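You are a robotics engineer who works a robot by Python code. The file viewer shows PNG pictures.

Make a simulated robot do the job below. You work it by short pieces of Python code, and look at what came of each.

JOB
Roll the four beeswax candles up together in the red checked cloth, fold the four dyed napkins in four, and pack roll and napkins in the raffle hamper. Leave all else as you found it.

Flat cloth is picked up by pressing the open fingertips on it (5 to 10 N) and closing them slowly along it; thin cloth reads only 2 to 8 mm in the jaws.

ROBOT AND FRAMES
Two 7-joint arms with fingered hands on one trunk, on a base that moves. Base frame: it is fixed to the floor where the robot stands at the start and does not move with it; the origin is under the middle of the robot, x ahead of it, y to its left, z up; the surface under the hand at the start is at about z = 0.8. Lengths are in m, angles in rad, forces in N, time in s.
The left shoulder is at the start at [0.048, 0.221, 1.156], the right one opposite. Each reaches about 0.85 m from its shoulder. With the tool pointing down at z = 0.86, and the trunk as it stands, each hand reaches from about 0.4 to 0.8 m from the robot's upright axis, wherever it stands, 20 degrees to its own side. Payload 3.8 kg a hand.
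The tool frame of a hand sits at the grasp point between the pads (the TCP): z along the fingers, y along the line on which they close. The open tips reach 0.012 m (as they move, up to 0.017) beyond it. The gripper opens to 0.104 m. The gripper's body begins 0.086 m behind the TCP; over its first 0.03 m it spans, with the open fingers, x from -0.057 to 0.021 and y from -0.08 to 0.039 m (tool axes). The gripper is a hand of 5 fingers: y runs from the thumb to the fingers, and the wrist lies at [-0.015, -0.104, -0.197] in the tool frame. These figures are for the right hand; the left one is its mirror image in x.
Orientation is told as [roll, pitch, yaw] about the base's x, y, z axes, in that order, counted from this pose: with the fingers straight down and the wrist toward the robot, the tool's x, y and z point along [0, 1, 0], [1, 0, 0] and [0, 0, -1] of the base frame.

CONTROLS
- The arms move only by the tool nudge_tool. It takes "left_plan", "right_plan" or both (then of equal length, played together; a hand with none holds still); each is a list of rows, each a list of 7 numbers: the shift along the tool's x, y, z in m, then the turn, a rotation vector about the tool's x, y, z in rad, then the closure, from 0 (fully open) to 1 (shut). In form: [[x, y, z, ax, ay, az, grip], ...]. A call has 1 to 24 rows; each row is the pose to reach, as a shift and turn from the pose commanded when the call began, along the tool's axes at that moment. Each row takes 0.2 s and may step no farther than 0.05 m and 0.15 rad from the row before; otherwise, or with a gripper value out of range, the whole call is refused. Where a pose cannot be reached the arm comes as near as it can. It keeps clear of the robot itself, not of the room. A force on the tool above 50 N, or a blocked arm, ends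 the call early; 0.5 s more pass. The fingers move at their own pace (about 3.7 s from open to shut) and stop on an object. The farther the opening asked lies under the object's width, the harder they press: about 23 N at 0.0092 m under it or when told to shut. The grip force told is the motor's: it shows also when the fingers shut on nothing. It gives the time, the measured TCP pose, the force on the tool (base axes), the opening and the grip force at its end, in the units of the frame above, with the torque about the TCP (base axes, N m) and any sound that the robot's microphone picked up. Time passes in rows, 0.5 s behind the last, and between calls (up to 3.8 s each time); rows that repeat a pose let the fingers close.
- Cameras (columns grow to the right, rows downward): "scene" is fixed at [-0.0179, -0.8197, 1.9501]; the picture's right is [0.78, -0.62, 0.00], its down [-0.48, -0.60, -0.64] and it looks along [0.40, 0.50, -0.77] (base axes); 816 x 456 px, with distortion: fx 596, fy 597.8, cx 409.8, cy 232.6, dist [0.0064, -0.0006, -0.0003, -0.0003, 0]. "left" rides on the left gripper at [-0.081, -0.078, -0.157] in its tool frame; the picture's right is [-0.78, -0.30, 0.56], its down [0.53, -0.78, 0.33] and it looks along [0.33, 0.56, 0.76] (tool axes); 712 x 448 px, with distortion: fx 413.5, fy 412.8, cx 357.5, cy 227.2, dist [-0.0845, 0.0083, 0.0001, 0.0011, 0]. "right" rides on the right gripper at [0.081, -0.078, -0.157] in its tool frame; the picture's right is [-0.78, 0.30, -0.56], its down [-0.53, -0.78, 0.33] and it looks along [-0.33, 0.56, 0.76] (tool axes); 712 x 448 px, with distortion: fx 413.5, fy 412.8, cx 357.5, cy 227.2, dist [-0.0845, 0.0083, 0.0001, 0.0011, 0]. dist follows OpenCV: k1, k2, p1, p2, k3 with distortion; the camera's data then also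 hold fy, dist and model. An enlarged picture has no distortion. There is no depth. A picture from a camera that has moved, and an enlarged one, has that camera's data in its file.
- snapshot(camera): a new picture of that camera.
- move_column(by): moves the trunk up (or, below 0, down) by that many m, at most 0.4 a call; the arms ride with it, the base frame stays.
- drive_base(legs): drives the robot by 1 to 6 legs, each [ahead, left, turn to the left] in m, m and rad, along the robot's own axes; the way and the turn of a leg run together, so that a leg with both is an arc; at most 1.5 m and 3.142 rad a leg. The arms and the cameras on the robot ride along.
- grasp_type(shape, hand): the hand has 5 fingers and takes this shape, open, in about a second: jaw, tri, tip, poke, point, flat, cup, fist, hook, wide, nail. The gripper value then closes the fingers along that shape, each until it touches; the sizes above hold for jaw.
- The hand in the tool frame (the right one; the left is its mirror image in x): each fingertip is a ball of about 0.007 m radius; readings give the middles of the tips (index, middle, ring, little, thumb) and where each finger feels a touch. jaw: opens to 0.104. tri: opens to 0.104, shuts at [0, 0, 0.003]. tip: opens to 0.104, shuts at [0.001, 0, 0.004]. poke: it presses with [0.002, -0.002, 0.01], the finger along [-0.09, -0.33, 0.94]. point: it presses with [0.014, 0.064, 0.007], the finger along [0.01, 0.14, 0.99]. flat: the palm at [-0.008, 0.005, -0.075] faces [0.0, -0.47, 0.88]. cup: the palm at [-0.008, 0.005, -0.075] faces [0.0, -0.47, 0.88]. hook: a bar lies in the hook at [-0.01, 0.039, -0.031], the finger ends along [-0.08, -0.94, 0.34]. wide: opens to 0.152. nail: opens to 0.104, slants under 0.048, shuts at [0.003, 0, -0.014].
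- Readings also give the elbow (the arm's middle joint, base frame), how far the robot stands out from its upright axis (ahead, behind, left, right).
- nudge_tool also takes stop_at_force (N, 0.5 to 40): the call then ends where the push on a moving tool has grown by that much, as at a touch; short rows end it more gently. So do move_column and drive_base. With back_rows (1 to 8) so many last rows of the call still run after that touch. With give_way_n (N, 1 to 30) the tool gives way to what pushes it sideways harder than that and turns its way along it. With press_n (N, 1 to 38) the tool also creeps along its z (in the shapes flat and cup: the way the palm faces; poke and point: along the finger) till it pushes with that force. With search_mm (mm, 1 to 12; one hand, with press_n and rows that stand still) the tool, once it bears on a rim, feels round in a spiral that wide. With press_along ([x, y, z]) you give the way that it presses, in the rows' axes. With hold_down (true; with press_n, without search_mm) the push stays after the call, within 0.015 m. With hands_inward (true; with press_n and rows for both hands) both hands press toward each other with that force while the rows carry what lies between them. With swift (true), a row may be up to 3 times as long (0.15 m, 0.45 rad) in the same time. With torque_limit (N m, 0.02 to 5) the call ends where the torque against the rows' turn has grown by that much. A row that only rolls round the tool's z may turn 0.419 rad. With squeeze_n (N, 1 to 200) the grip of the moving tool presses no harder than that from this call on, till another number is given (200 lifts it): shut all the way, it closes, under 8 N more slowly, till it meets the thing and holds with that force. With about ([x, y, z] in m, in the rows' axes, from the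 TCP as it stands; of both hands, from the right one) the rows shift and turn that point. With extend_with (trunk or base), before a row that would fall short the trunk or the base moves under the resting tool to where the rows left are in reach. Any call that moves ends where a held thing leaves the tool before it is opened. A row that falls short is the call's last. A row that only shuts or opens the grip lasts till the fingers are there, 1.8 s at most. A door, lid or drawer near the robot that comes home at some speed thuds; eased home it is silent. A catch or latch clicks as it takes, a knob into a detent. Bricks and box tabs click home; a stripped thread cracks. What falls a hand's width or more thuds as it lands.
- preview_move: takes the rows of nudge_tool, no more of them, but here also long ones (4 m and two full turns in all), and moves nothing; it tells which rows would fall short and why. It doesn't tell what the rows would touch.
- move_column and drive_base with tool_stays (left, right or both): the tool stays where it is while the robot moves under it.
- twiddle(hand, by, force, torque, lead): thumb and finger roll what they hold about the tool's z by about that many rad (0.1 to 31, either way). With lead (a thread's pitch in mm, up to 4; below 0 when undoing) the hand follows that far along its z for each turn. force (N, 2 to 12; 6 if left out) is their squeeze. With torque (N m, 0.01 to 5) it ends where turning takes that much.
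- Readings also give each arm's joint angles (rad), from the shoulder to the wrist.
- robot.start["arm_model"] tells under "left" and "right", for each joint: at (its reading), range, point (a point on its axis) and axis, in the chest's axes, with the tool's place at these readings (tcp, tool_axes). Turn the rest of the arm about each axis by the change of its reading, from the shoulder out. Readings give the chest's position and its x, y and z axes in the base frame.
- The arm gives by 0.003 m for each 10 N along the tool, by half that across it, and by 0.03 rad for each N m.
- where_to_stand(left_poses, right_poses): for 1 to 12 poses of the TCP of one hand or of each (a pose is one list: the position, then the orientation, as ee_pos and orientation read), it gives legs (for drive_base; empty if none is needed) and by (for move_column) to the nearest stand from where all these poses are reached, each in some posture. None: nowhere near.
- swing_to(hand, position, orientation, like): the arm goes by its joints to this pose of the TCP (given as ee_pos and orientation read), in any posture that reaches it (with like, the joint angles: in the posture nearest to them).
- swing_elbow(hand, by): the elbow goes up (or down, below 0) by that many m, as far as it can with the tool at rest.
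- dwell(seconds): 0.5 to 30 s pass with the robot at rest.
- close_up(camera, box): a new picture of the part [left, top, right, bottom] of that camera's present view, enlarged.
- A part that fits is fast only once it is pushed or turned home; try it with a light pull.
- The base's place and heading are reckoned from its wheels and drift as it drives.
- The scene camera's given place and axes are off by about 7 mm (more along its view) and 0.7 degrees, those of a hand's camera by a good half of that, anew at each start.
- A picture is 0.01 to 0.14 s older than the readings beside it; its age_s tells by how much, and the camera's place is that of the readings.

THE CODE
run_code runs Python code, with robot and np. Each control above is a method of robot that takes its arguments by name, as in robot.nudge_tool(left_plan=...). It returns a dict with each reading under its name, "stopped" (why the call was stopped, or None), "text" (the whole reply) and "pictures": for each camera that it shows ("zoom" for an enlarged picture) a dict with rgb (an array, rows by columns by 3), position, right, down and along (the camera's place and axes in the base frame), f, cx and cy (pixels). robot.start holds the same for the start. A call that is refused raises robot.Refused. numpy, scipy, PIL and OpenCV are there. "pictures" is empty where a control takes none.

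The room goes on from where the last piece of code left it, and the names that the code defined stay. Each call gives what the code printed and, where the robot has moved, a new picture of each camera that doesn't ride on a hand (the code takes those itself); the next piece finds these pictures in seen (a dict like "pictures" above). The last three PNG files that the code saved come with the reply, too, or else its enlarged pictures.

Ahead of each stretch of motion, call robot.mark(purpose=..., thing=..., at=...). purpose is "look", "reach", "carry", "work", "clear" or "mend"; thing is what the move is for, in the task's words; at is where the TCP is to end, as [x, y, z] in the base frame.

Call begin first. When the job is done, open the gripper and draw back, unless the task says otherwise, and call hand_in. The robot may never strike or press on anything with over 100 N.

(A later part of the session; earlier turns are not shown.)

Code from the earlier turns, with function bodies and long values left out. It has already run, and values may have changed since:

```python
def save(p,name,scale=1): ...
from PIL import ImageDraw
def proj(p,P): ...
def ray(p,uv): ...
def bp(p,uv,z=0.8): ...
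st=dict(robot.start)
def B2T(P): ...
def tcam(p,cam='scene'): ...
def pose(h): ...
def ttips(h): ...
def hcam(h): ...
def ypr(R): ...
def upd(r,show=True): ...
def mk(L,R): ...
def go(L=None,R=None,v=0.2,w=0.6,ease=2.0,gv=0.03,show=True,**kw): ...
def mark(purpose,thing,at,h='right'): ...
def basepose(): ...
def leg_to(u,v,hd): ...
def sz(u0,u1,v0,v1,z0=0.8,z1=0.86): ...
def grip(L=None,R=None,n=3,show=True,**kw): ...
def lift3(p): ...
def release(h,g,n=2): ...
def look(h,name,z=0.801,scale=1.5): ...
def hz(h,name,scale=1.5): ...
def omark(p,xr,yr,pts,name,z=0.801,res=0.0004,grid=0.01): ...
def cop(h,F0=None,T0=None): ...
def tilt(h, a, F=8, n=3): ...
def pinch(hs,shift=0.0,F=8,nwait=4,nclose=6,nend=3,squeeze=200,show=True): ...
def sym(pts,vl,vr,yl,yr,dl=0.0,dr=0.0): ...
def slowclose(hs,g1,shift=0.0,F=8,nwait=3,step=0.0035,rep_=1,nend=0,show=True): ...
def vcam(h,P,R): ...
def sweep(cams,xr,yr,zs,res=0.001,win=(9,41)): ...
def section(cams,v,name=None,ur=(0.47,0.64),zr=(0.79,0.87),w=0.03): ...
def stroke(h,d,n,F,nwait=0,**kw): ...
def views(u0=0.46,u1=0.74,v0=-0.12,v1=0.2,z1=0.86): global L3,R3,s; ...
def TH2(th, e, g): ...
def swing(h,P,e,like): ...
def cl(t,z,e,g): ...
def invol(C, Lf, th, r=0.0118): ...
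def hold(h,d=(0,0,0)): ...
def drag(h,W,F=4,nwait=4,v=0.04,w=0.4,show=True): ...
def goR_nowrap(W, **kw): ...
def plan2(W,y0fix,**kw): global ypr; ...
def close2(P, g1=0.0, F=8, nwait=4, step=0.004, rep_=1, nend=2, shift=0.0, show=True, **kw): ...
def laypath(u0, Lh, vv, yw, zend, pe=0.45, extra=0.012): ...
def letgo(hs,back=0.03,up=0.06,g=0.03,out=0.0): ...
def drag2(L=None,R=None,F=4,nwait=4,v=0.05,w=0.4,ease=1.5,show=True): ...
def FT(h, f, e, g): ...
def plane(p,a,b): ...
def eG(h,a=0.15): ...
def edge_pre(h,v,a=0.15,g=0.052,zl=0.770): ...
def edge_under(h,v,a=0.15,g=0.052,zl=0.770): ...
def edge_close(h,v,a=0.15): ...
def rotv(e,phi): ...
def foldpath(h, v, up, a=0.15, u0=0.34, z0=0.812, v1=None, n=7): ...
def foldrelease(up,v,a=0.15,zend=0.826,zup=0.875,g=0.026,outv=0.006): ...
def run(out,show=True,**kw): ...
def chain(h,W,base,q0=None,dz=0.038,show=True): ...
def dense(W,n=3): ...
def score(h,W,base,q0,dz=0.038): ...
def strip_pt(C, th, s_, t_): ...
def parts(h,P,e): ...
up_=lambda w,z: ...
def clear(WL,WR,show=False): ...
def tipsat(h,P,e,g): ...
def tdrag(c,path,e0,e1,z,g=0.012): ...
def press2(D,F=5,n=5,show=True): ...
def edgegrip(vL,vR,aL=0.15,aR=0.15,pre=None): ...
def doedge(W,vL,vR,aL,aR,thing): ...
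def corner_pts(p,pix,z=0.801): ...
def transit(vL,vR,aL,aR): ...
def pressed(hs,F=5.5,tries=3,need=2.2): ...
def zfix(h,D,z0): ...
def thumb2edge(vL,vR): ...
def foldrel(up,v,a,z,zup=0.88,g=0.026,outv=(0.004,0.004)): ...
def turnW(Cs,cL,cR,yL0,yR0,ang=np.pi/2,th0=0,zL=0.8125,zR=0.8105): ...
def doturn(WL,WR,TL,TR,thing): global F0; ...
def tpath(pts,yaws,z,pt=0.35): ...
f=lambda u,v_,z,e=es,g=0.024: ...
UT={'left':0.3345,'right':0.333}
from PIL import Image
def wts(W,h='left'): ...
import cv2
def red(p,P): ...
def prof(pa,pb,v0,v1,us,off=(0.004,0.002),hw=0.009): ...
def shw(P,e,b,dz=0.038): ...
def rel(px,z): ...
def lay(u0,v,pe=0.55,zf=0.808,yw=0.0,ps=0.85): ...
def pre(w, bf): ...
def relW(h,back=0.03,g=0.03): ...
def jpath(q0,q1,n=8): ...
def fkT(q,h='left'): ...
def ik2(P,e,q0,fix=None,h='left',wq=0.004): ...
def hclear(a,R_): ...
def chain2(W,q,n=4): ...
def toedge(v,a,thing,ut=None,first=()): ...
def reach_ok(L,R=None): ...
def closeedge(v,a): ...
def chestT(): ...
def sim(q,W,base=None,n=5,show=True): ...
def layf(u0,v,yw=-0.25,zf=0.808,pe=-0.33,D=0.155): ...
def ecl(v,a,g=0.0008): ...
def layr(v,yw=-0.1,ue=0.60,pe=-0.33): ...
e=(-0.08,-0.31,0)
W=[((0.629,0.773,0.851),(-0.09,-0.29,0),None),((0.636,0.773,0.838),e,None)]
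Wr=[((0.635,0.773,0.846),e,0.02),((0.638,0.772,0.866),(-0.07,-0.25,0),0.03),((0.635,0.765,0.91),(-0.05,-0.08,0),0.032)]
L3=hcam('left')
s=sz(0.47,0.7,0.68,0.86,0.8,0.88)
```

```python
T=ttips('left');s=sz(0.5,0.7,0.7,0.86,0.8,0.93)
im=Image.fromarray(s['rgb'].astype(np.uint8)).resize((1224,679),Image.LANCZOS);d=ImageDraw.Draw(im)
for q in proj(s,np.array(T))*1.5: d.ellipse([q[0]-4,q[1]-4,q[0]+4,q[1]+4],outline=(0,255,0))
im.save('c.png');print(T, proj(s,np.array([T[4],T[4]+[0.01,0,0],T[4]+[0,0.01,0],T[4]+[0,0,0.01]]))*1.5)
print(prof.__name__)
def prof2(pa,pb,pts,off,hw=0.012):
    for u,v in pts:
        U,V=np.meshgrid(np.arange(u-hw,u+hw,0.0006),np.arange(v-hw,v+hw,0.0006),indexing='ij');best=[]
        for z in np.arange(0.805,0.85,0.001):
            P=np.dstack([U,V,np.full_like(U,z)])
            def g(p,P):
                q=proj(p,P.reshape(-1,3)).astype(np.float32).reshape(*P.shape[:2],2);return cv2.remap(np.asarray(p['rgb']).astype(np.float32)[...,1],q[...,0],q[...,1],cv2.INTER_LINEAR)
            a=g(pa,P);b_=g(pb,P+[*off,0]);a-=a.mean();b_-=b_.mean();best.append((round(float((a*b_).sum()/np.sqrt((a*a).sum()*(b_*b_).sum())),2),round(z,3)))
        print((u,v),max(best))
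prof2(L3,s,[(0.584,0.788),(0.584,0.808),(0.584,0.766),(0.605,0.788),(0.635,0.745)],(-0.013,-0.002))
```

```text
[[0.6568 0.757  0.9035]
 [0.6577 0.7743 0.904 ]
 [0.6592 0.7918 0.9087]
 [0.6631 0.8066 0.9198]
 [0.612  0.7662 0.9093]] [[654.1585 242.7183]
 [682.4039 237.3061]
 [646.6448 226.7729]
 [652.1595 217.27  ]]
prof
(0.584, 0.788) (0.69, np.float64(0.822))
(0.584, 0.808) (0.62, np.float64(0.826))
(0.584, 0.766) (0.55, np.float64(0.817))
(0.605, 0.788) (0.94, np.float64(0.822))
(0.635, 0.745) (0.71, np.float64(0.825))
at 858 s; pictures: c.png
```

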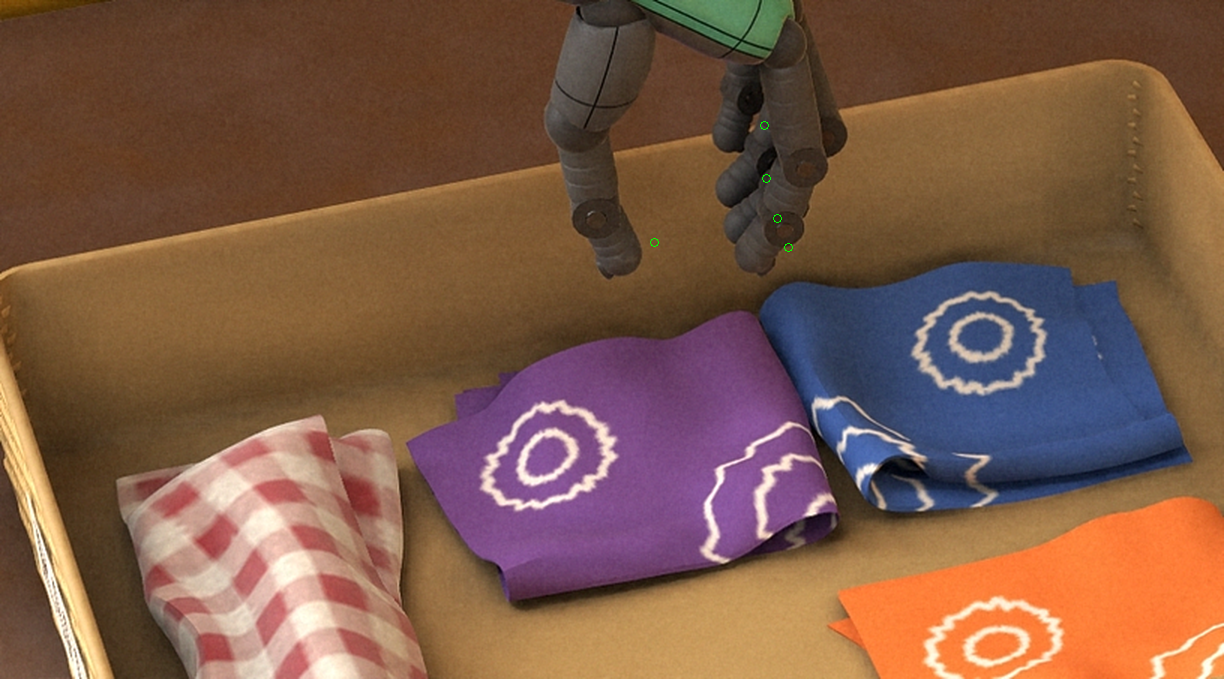

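```python
e=(-0.15,-0.2,0);g=0.02
fs=[(0.622,0.790),(0.634,0.793),(0.646,0.796)]
DS=[(FT('left',(*f,0.8215),e,g),e,g) for f in fs]
W=[up_(DS[0],0.035),DS[0]]
print(tipsat('left',DS[0][0],e,g))
if reach_ok(W+DS[1:]):
    mark('mend','purple napkin',DS[-1][0],'left')
    r=go(W,v=[0.1,0.045])
    Fz=B2T(st['left_ft_force'])[2]-1.5;print('Fz',Fz)
    L3=hcam('left');save(L3,'b.png',1.3)
    s=sz(0.5,0.7,0.7,0.86,0.8,0.88);save(s,'c.png',1.5)
```

```text
[[0.6203 0.7815 0.8218]
 [0.6228 0.7983 0.8216]
 [0.6269 0.814  0.8253]
 [0.6328 0.8283 0.8382]
 [0.5874 0.7925 0.8297]]
every row is in reach
t 859.9 stopped None
  left [0.605  0.7893 0.8287] ypr [-0.146 -0.197 -0.009] F [-1.3  1.   1.9] gap 0.0187 gf 0.0
  right [ 0.5332 -0.2059  0.9478] ypr [-0.026  0.097 -0.002] F [ 0.2 -0.2 -0.7] gap 0.048 gf 0.0
  | left joints allow a turn about the tool's z of: [0.175, -2.094]
Fz 0.3999999999999999
at 860 s; pictures: scene, b.png, c.png
```

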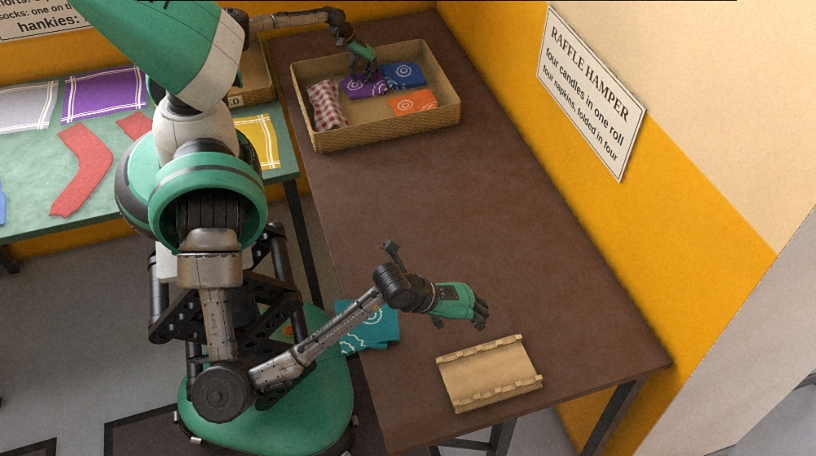

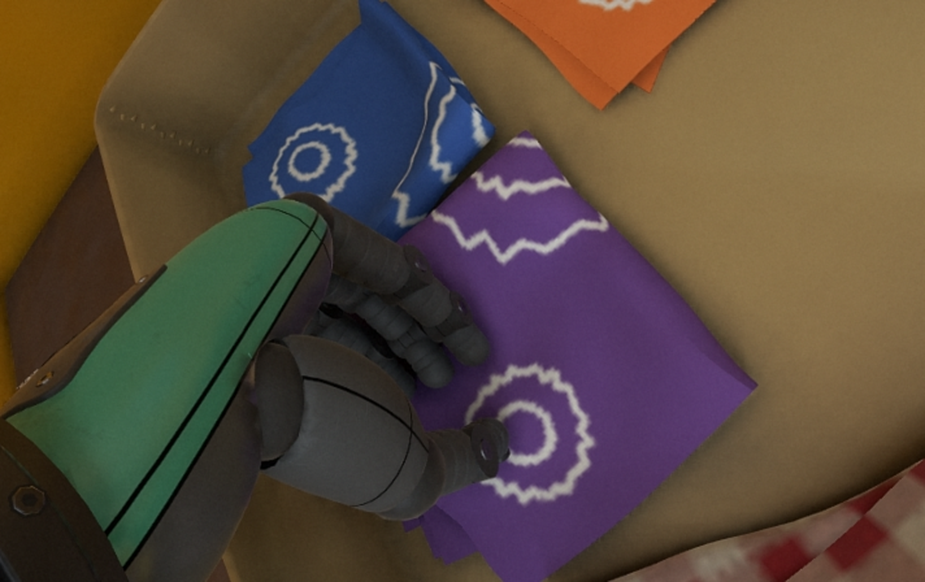

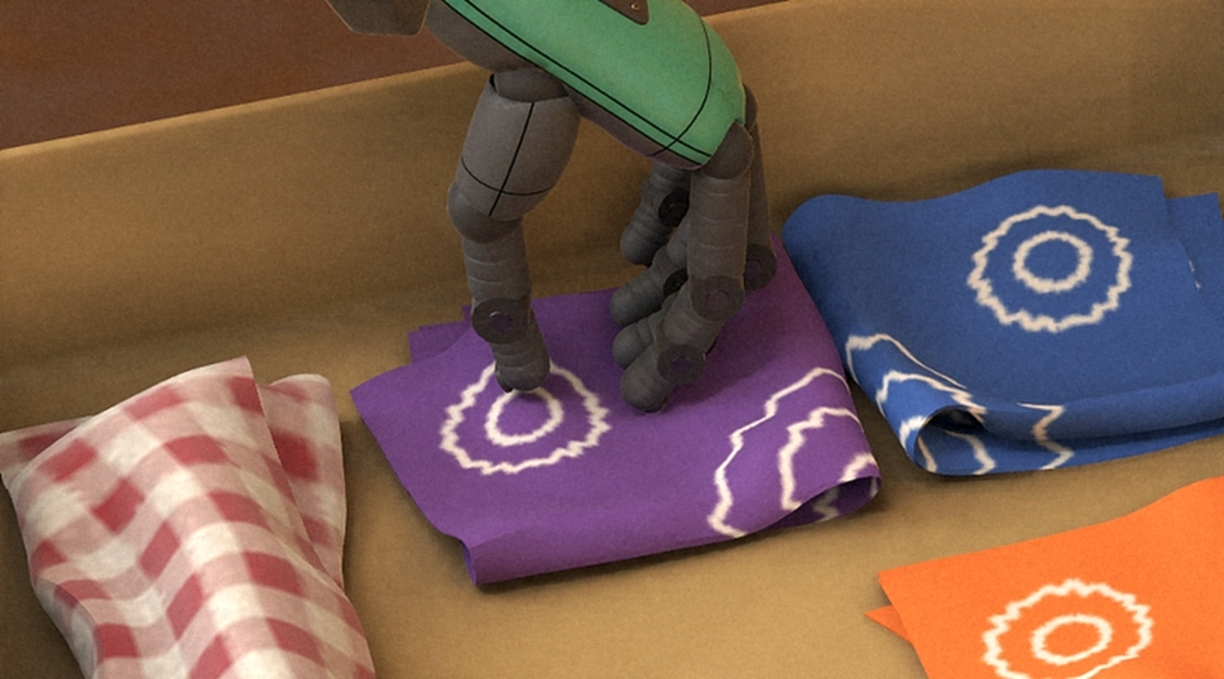

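```python
mark('mend','purple napkin',DS[-1][0],'left')
drag2(zfix('left',DS[1:],DS[0][0][2]),None,F=2.8,nwait=1,v=0.03)
L3=hcam('left');save(L3,'b.png',1.3)
s=sz(0.5,0.7,0.7,0.86,0.8,0.88);save(s,'c.png',1.5);print(ttips('left'))
```

```text
t 861.4 stopped None
  left [0.6291 0.7964 0.8272] ypr [-0.157 -0.206 -0.004] F [-1.7  1.2  1.9] gap 0.0187 gf 0.0
  right [ 0.5335 -0.206   0.9477] ypr [-0.026  0.097 -0.002] F [ 0.2 -0.2 -0.9] gap 0.048 gf 0.0
  | left joints allow a turn about the tool's z of: [0.0, -1.92]
[[0.6432 0.7874 0.8198]
 [0.6463 0.8044 0.8213]
 [0.6503 0.8214 0.8232]
 [0.6576 0.8349 0.8344]
 [0.6106 0.7993 0.8281]]
at 861 s; pictures: scene, b.png, c.png
```

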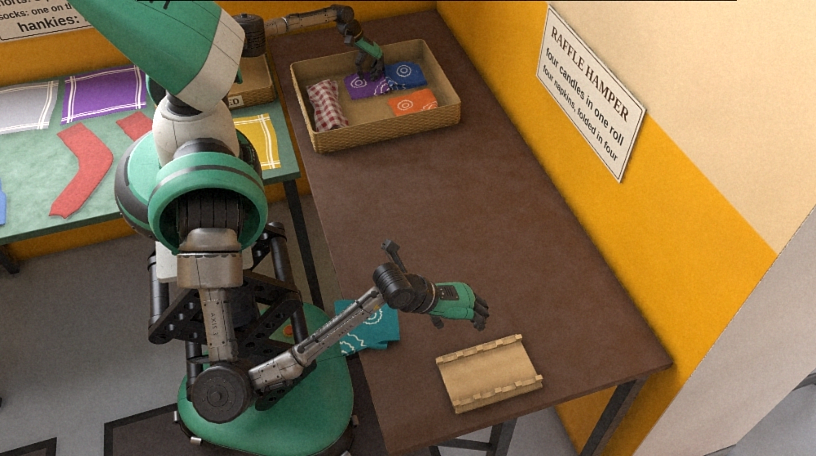

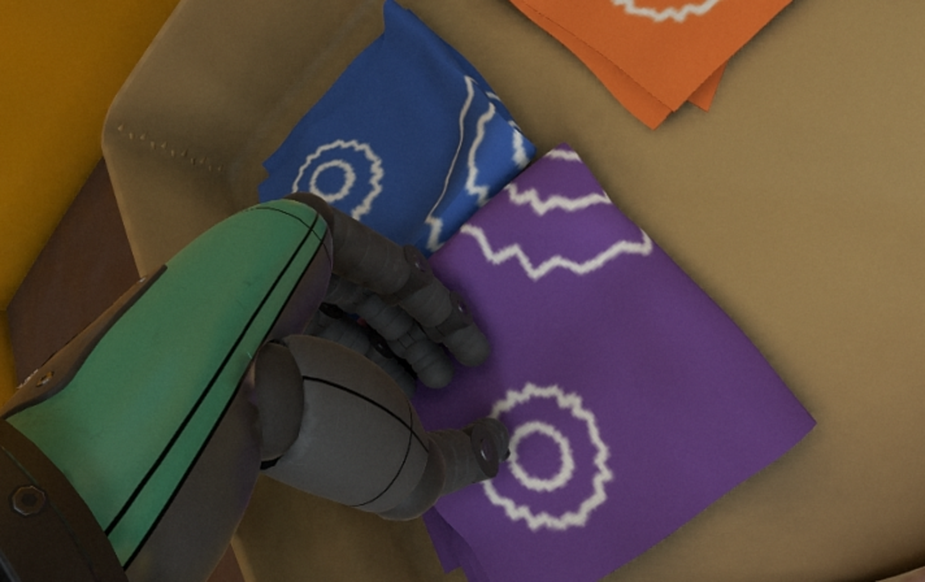

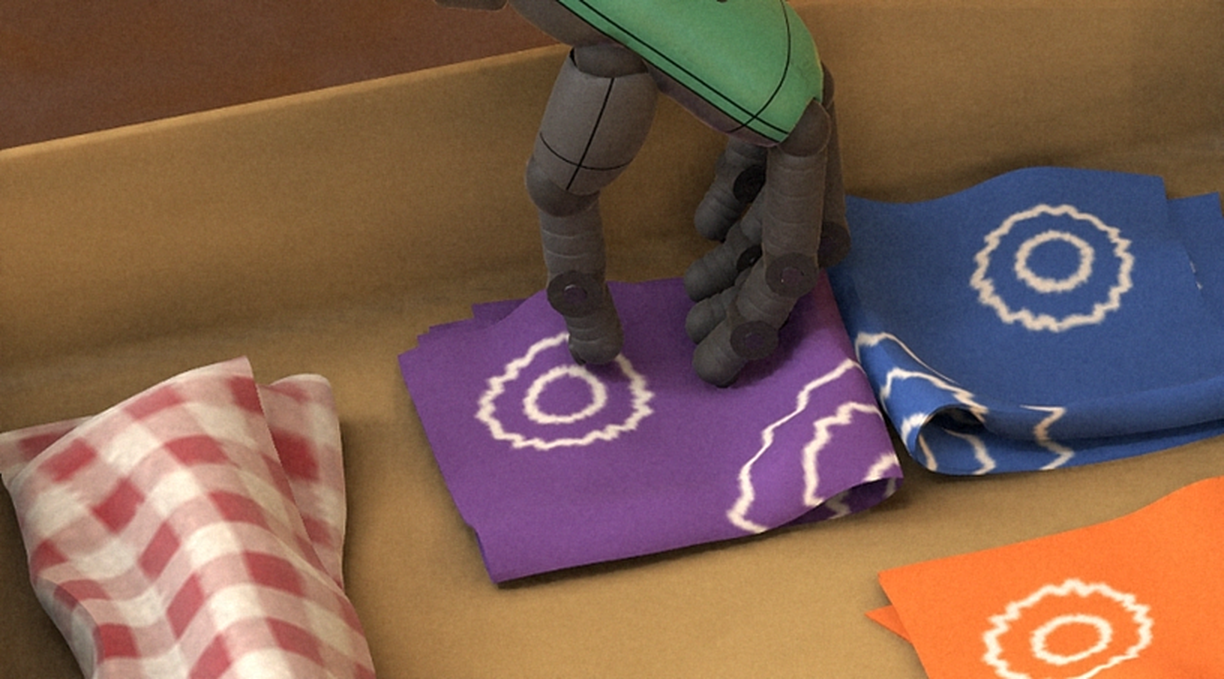

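```python
R3=hcam('right');save(R3,'b.png',1.5)
BT=(0.0,-0.26,0.03)
vt,at_=-0.056,0.15
UT['left']=0.342
HT=(TH2((0.40,vt,0.885),(-at_,0.5,0),0.04),(-at_,0.5,0),0.04)
HL=pre(HT,BT);print(HL)
p,R_=pose('left')
Wb=[(p+[-0.003,0,0.035],ypr(R_),0.02),((0.62,0.73,0.915),(-0.12,0.0,0),0.025),((0.59,0.53,0.94),(-0.15,0.25,0),0.03),HL]
q=np.array(st['left_joint angles']);q1=sim(q,Wb);q2=sim(q1,toedge(vt,at_,'')+ecl(vt,at_)[-1:],BT)
reach_ok(Wb)
```

```text
(array([0.5392, 0.3538, 0.9011]), (np.float64(-0.20923021072218895), np.float64(0.5), np.float64(0.0)), 0.04)
[0.62 0.78 0.84] [ 1.01  1.14 -0.96  0.76  1.66 -1.01 -0.68] 0.000 elb [0.28 0.65 1.12]
[0.63 0.8  0.86] [ 1.11  1.09 -0.96  0.63  1.64 -1.1  -0.74] 0.000 elb [0.3  0.64 1.13]
[0.62 0.73 0.92] [ 0.89  1.49 -0.98  1.34  1.77 -0.77 -0.36] 0.000 elb [0.2  0.69 1.17]
[0.59 0.53 0.94] [ 0.88  1.69 -1.12  2.13  0.82 -0.47  0.82] 0.000 elb [0.16 0.69 1.21]
[0.54 0.35 0.9 ] [ 0.76  1.39 -1.34  2.43 -0.31 -0.88  1.61] 0.000 elb [0.21 0.68 1.14]
[ 0.42 -0.06  0.9 ] [ 0.76  1.39 -1.34  2.43 -0.31 -0.88  1.61] 0.000 elb [0.08 0.25 1.14]
[ 0.34 -0.06  0.87] [ 0.54  1.46 -1.51  2.5  -0.85 -1.02  1.9 ] 0.000 elb [0.05 0.25 1.14]
[ 0.33 -0.06  0.84] [ 0.45  1.37 -1.58  2.37 -1.14 -1.11  2.05] 0.000 elb [0.05 0.24 1.11]
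[ 0.32 -0.06  0.81] [ 0.4   1.28 -1.62  2.23 -1.3  -1.18  2.15] 0.000 elb [0.05 0.23 1.09]
[ 0.33 -0.06  0.8 ] [ 0.41  1.25 -1.62  2.18 -1.3  -1.17  2.17] 0.000 elb [0.06 0.23 1.08]
[ 0.36 -0.06  0.8 ] [ 0.46  1.22 -1.57  2.14 -1.23 -1.1   2.16] 0.000 elb [0.07 0.23 1.08]
[ 0.36 -0.06  0.82] [ 0.48  1.27 -1.56  2.22 -1.19 -1.09  2.12] 0.000 elb [0.06 0.23 1.09]
[ 0.35 -0.06  0.82] [ 0.45  1.29 -1.58  2.23 -1.23 -1.13  2.14] 0.000 elb [0.06 0.24 1.09]
every row is in reach
at 861 s; pictures: scene, b.png
```

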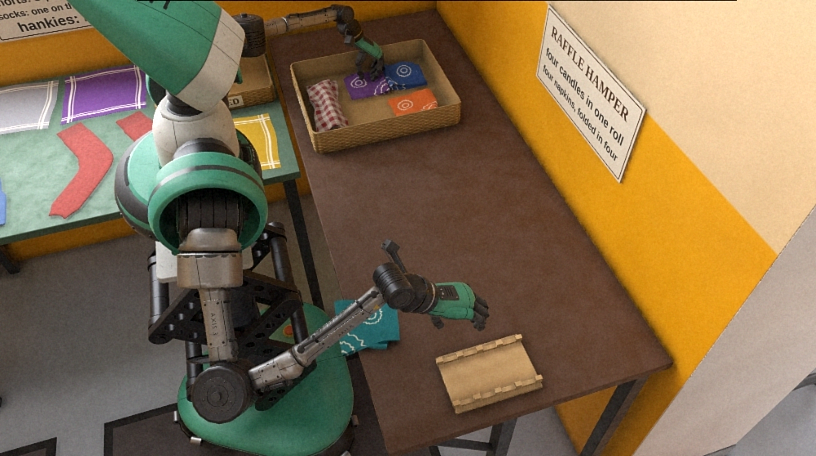

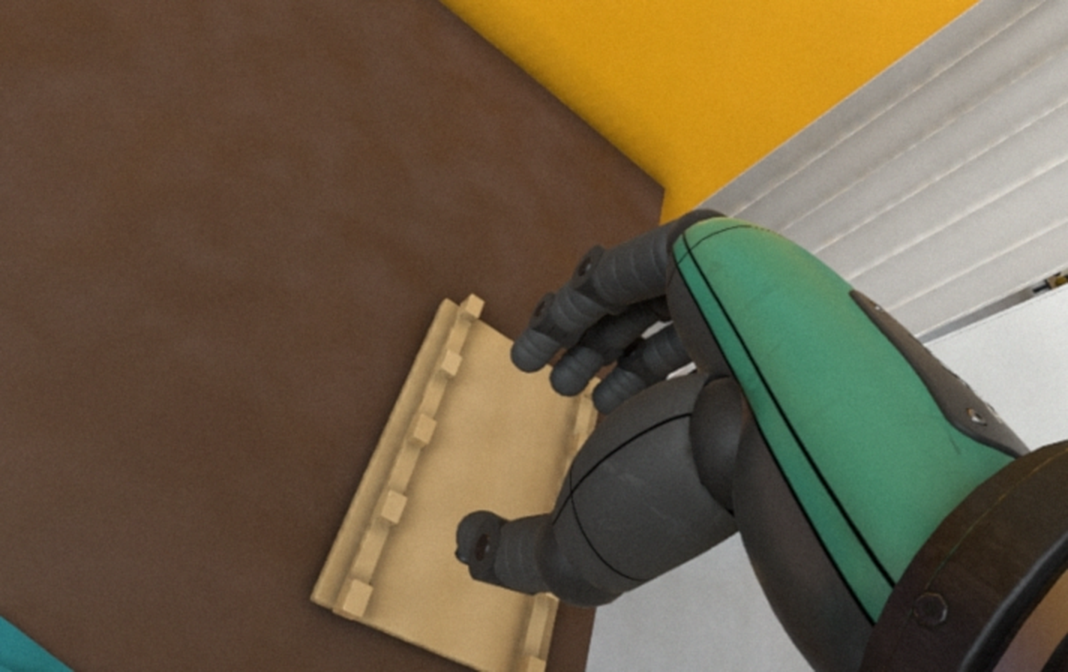

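```python
Sn=tcam(robot.snapshot(camera='scene')['pictures']['scene'])
def vline(p,px):
    r_=ray(p,np.array(px,float));return np.array(p['position'])[:2],r_[:2]/np.linalg.norm(r_[:2])
(o1,d1),(o2,d2)=vline(R3,np.array([840,102])/1.5),vline(Sn,(718,258))
t_=np.linalg.solve(np.c_[d1,-d2],o2-o1);cur=o1+t_[0]*d1;print('curtain edge',cur)
if cur[0]>0.7:
    mark('clear','purple napkin',HL[0],'left')
    r=go(Wb,v=[0.08,0.15,0.19,0.17])
    if not r['stopped'] and not r.get('short'):
        mark('reach','teal napkin',HT[0],'left')
        upd(robot.drive_base(legs=[leg_to(*BT)]));print(basepose(),st['left_joint angles'])
    L3=hcam('left');save(L3,'b.png',1.3)
    sT=sz(0.28,0.5,-0.15,0.05,0.8,0.83)
    A=[]
    for p_ in(L3,sT):
        omark(p_,(0.28,0.50),(-0.2,0.06),[(0.342,vt)],'a.png',z=0.80,res=0.0004);A.append(np.array(Image.open('a.png')))
    Image.fromarray(np.hstack(A)).save('a.png')
    s=sz(0.38,0.85,0.5,0.88,0.8,0.88);save(s,'c.png',1.5)
```

```text
curtain edge [ 0.8966 -0.3675]
t 866.0 stopped None
  left [0.541  0.3521 0.8971] ypr [-0.204  0.503  0.005] F [-1.3  1.4  1.6] gap 0.0377 gf 0.1
  right [ 0.5332 -0.2058  0.9478] ypr [-0.026  0.097 -0.002] F [-0.1 -0.1 -1.2] gap 0.048 gf 0.1
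  | left joints allow a turn about the tool's z of: [0.698, -1.396]
t 869.4 stopped None
  left [ 0.4249 -0.0771  0.8972] ypr [-0.159  0.505  0.01 ] F [-1.5  1.6  1.6] gap 0.038 gf 0.1
  right [ 0.4443 -0.6344  0.948 ] ypr [ 0.025  0.098 -0.003] F [-0.2 -0.2 -0.6] gap 0.048 gf 0.2
[-0.0011 -0.2709  0.0158] [0.721, 1.351, -1.318, 2.416, -0.328, -0.911, 1.597]
at 869 s; pictures: scene, b.png, a.png, c.png
```

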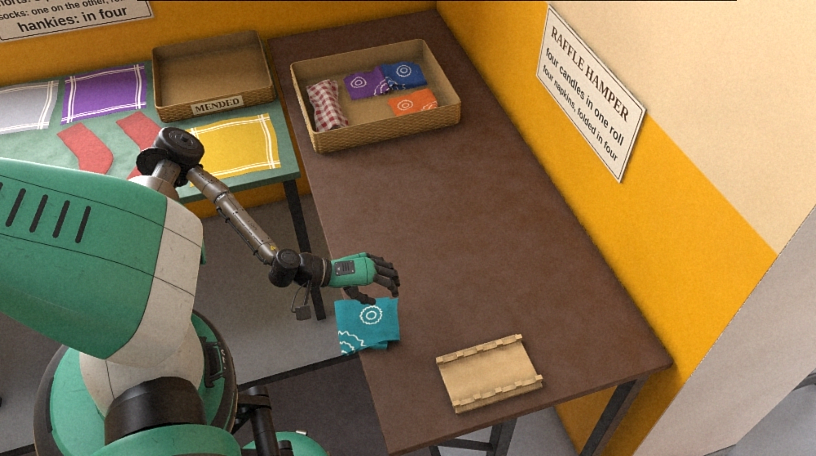

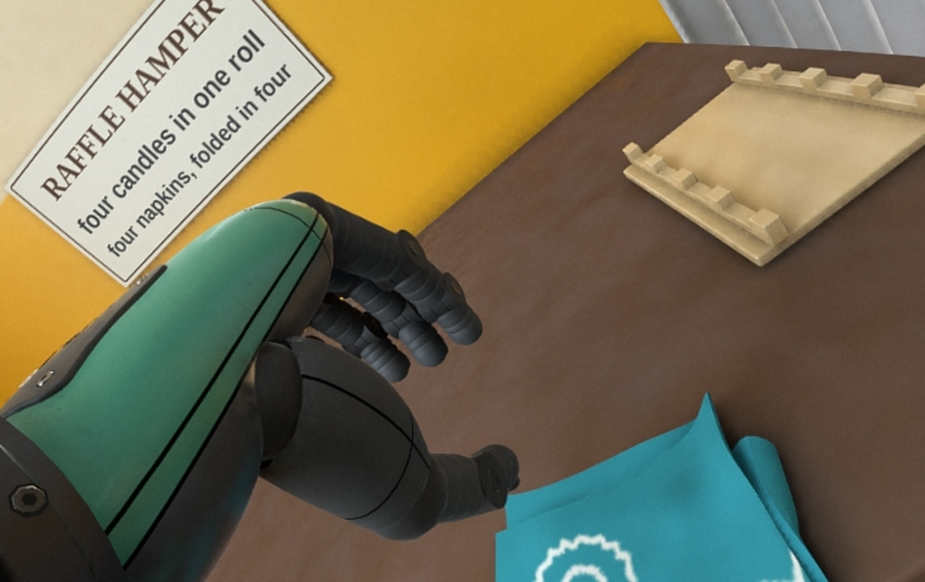

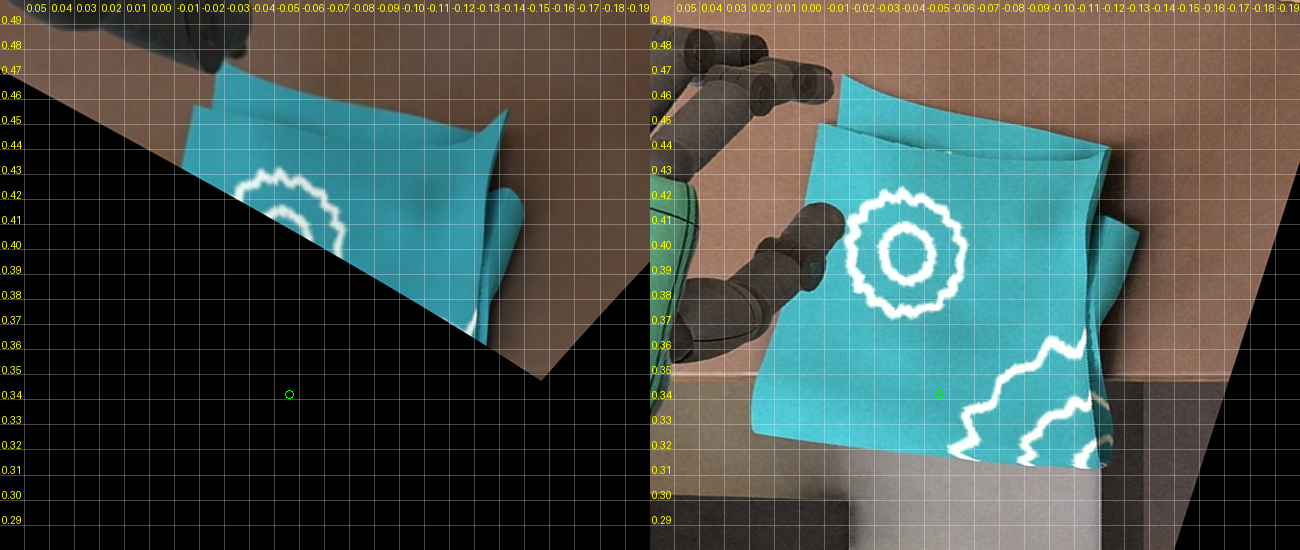

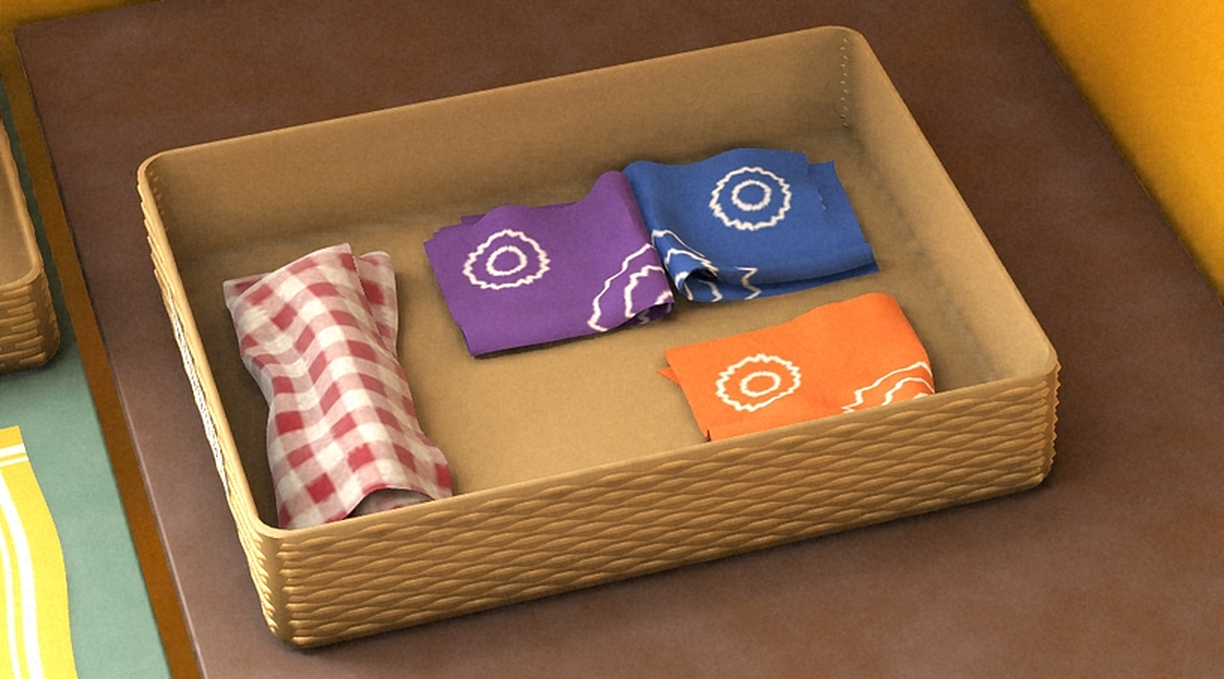

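```python
vt,at_=-0.061,0.13
W=toedge(vt,at_,'',0.338)
W[0]=(TH2((0.316,vt,0.85),(-at_,0.58,0),0.05),(-at_,0.58,0),0.05)
if reach_ok(W+ecl(vt,at_)):
    mark('reach','teal napkin',ecl(vt,at_)[-1][0],'left')
    go(W,v=0.08,gv=0.027,show=False)
    Fm=B2T(st['left_ft_force'])-np.array([-1.2,1.3,1.8]);print('F',np.round(Fm,1))
    if not st['stopped'] and np.linalg.norm(Fm)<4:
        go(ecl(vt,at_),v=0.06,gv=0.024,squeeze_n=200)
print(st['left_joint angles'],st['left_fingertips'])
L3=hcam('left');save(L3,'a.png',1.5)
s=sz(0.28,0.5,-0.15,0.05,0.78,0.86);save(s,'c.png',1.5)
```

```text
left hand would fall short: row 2 (row 2: joint 4 at its end (1 is at the shoulder); short by 0.017 m and 0.017 rad; another posture of the arm reaches the last pose; with extend_with the robot looks for a place from which the rows are in reach)
[0.721, 1.351, -1.318, 2.416, -0.328, -0.911, 1.597] [[-0.0061, 0.0267, 0.0044], [0.0108, 0.027, 0.0041], [0.0271, 0.0271, -0.0003], [0.043, 0.0301, -0.0114], [0.0, -0.0276, 0.0024]]
at 869 s; pictures: scene, a.png, c.png
```

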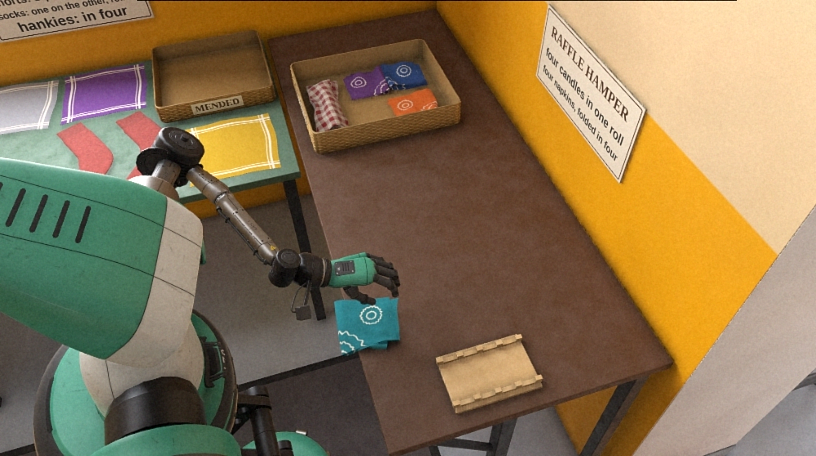

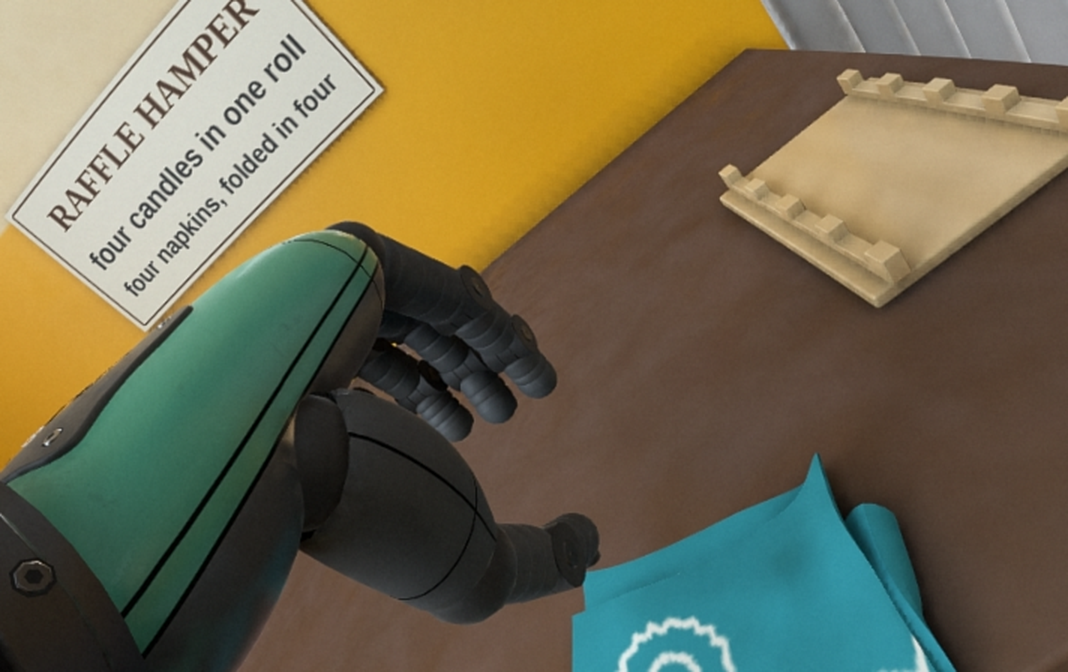

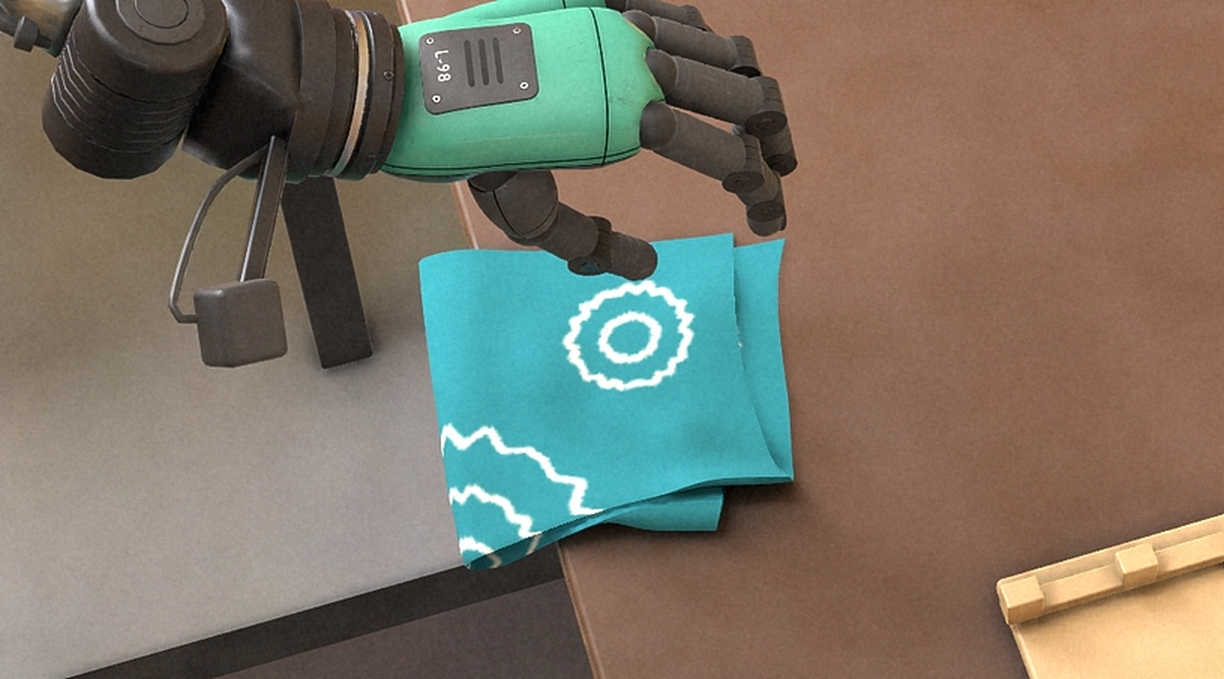

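```python
def tw(u,z,pt,g): return (TH2((u,vt,z),(-at_,pt,0),g),(-at_,pt,0),g)
W=[tw(0.355,0.845,0.62,0.046),tw(0.314,0.829,0.69,0.052)]+edge_pre('left',vt,at_)[1:]+edge_under('left',vt,at_)
W.insert(2,tw(0.301,0.81,0.72,0.052))
if reach_ok(W+ecl(vt,at_)):
    mark('reach','teal napkin',ecl(vt,at_)[-1][0],'left')
    go(W,v=0.08,gv=0.027,show=False)
    Fm=B2T(st['left_ft_force'])-np.array([-1.2,1.3,1.8]);print('F',np.round(Fm,1))
    if not st['stopped'] and np.linalg.norm(Fm)<4:
        go(ecl(vt,at_),v=0.06,gv=0.024,squeeze_n=200)
print(st['left_joint angles'],st['left_fingertips'])
L3=hcam('left');save(L3,'a.png',1.5)
s=sz(0.28,0.5,-0.15,0.05,0.78,0.86);save(s,'c.png',1.5)
```

```text
every row is in reach
F [-0.2  0.3 -0.2]
t 876.7 stopped None
  left [ 0.3421 -0.0615  0.817 ] ypr [-0.123  0.756 -0.005] F [-1.   1.7  2.5] gap 0.004 gf 23.1
  right [ 0.4439 -0.6355  0.9474] ypr [ 0.025  0.098 -0.002] F [ 0.1  0.1 -0.8] gap 0.048 gf 0.0
  | left joints allow a turn about the tool's z of: [1.396, -3.142]
[0.389, 1.293, -1.536, 2.227, -1.25, -1.15, 2.154] [[-0.005, 0.0083, 0.0035], [0.0109, 0.0073, 0.0029], [0.0274, 0.0042, 0.0003], [0.0423, 0.0057, -0.012], [0.0004, -0.007, 0.0005]]
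at 877 s; pictures: scene, a.png, c.png
```

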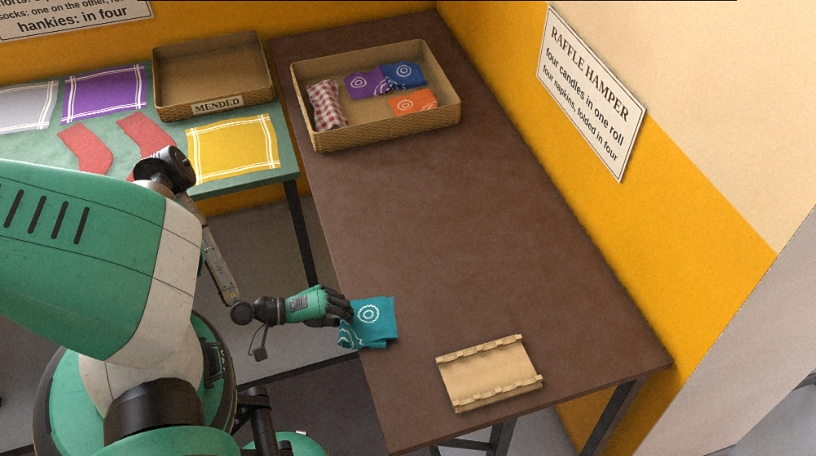

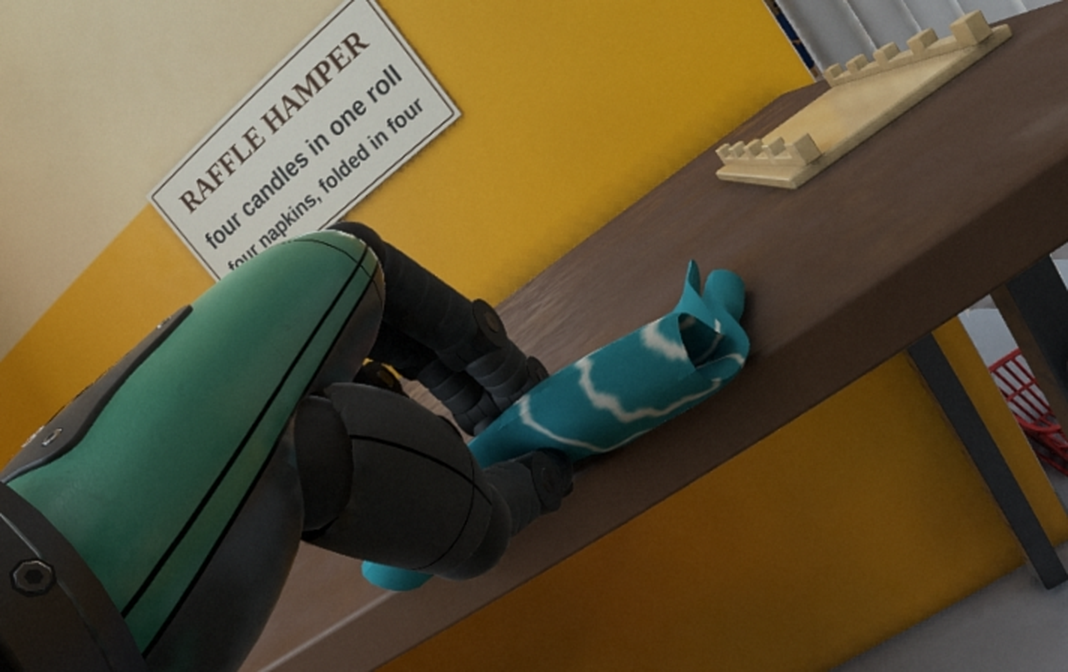

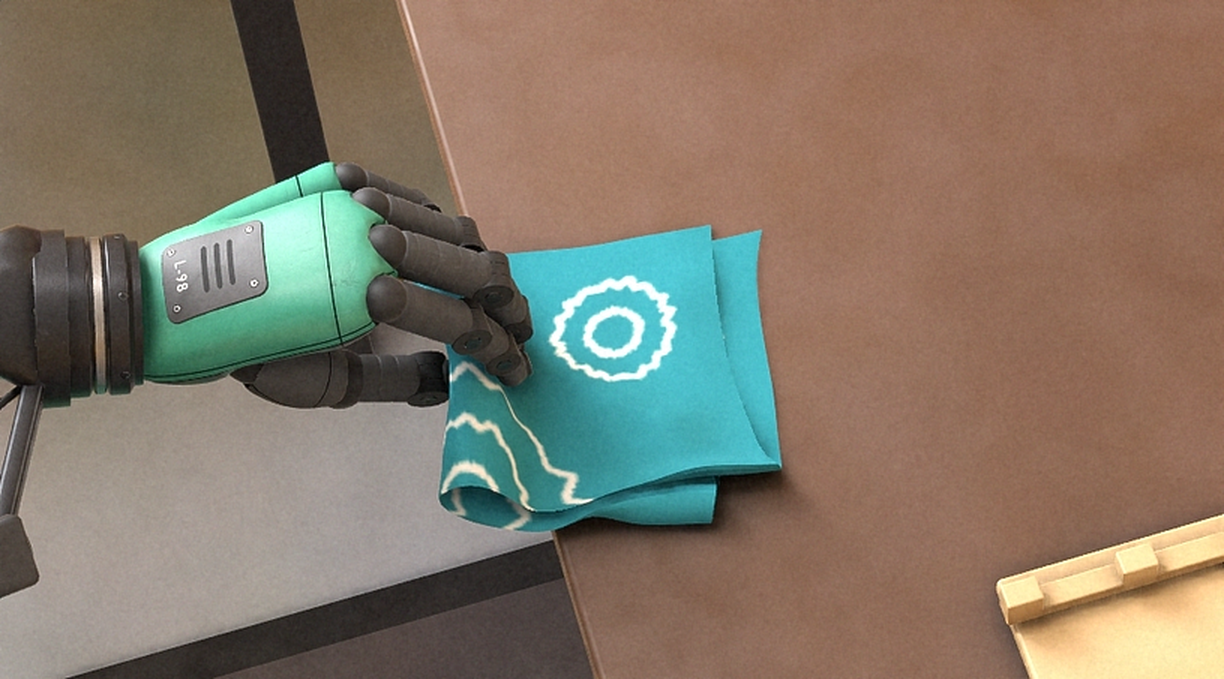

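```python
q=np.array(st['left_joint angles'])
WU=[((0.352,-0.061,0.845),(-0.13,0.72,0),None),((0.41,-0.06,0.905),(-0.11,0.56,0),None),((0.47,-0.055,0.975),(-0.09,0.38,0),None),((0.51,-0.05,1.035),(-0.08,0.22,0),None)]
q1=sim(q,WU)
BH=(0.085,0.15,-0.01)
yw=-0.08
LT=[((0.478,0.62,1.01),(yw,0.05,0),None),((0.49,0.62,0.972),(yw,0.03,0),None),((0.535,0.62,0.938),(yw,-0.06,0),None),((0.587,0.62,0.903),(yw,-0.17,0),None),((0.632,0.62,0.868),(yw,-0.26,0),None),((0.653,0.62,0.843),(yw,-0.31,0),None)]
W2=[((0.545,0.50,1.045),(-0.09,0.12,0),None),((0.495,0.60,1.04),(yw,0.06,0),None)]+LT
q2=sim(q1,W2,BH);reach_ok(WU)
```

```text
[ 0.34 -0.06  0.81] [ 0.39  1.29 -1.54  2.23 -1.25 -1.15  2.15] 0.000 elb [0.06 0.22 1.09]
[ 0.35 -0.06  0.84] [ 0.43  1.38 -1.5   2.34 -1.13 -1.1   2.08] 0.000 elb [0.06 0.23 1.12]
[ 0.41 -0.06  0.9 ] [ 0.66  1.45 -1.32  2.47 -0.48 -0.94  1.74] 0.000 elb [0.07 0.24 1.15]
[ 0.47 -0.06  0.98] [ 0.97  1.37 -1.14  2.4   0.35 -0.97  1.25] 0.000 elb [0.1  0.23 1.15]
[ 0.51 -0.05  1.03] [ 1.2   1.21 -1.04  2.19  0.83 -1.17  0.93] 0.000 elb [0.15 0.22 1.15]
[0.6  0.36 1.03] [ 1.2   1.21 -1.04  2.19  0.83 -1.17  0.93] 0.000 elb [0.25 0.63 1.15]
[0.55 0.5  1.04] [ 1.19  1.7  -1.02  2.2   1.29 -0.92  0.55] 0.000 elb [0.12 0.66 1.22]
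[0.5  0.6  1.04] [ 1.23  1.96 -1.13  2.09  1.64 -0.82  0.13] 0.000 elb [0.05 0.65 1.24]
[0.48 0.62 1.01] [ 1.22  2.01 -1.24  2.08  1.68 -0.72  0.03] 0.000 elb [0.04 0.65 1.25]
[0.49 0.62 0.97] [ 1.17  1.94 -1.29  2.04  1.6  -0.66  0.07] 0.000 elb [0.06 0.65 1.24]
[0.54 0.62 0.94] [ 1.14  1.7  -1.25  1.84  1.52 -0.78  0.11] 0.000 elb [0.12 0.66 1.21]
[0.59 0.62 0.9 ] [ 1.17  1.41 -1.24  1.55  1.47 -0.93  0.07] 0.000 elb [0.19 0.65 1.17]
[0.63 0.62 0.87] [ 1.21  1.15 -1.26  1.21  1.45 -1.03 -0.04] 0.000 elb [0.26 0.63 1.14]
[0.65 0.62 0.84] [ 1.23  0.99 -1.27  0.97  1.46 -1.05 -0.13] 0.000 elb [0.29 0.6  1.13]
every row is in reach
at 877 s; pictures: scene
```

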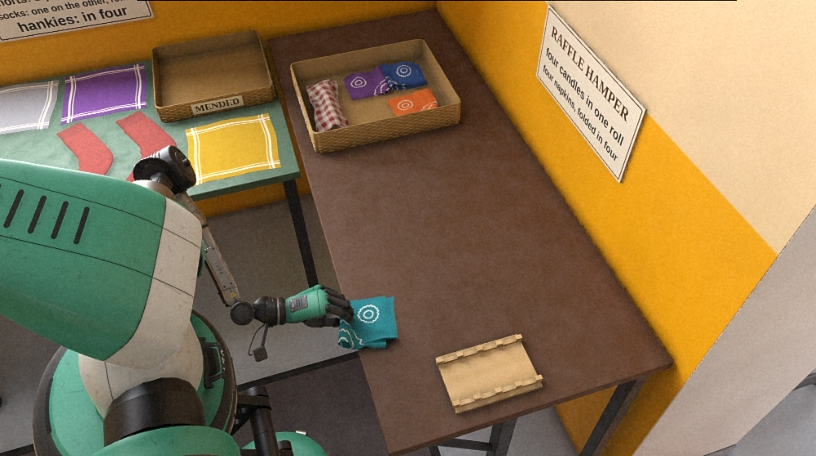

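```python
mark('carry','teal napkin',LT[-1][0],'left')
r=go(WU,v=0.13,show=False);print(st['left_joint angles'],st['left_finger_gap'],st['left_gripper_force'])
if not r['stopped'] and not r.get('short'):
    upd(robot.drive_base(legs=[leg_to(*BH)]),False);print(basepose())
    if not st['stopped'] and reach_ok(W2):
        go(W2[:3],v=0.15,w=0.5,ease=3)
print(st['left_joint angles'])
L3=hcam('left');save(L3,'a.png',1.5)
s=sz(0.38,0.7,0.52,0.72,0.8,1.03)
T=ttips('left');im=Image.fromarray(s['rgb'].astype(np.uint8)).resize((1224,679),Image.LANCZOS);d=ImageDraw.Draw(im)
for q in proj(s,np.array(T))*1.5: d.ellipse([q[0]-4,q[1]-4,q[0]+4,q[1]+4],outline=(0,255,0))
im.save('c.png')
omark(L3,(0.36,0.84),(0.48,0.88),[pose('left')[0]],'b.png',z=0.815,res=0.0006)
```

```text
[1.192, 1.196, -1.04, 2.189, 0.822, -1.161, 0.918] 0.0025 23.1
[ 0.0856  0.1621 -0.0142]
every row is in reach
t 886.8 stopped None
  left [0.4772 0.6184 1.0113] ypr [-0.082  0.047  0.   ] F [-1.3  1.4  1.3] gap 0.0025 gf 22.8
  right [ 0.5162 -0.2198  0.9479] ypr [-0.007  0.098 -0.003] F [ 0.1  0.  -0.6] gap 0.048 gf 0.0
  | left joints allow a turn about the tool's z of: [3.142, -1.745]
[1.173, 2.019, -1.19, 2.121, 1.655, -0.712, 0.086]
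at 887 s; pictures: scene, a.png, c.png, b.png
```

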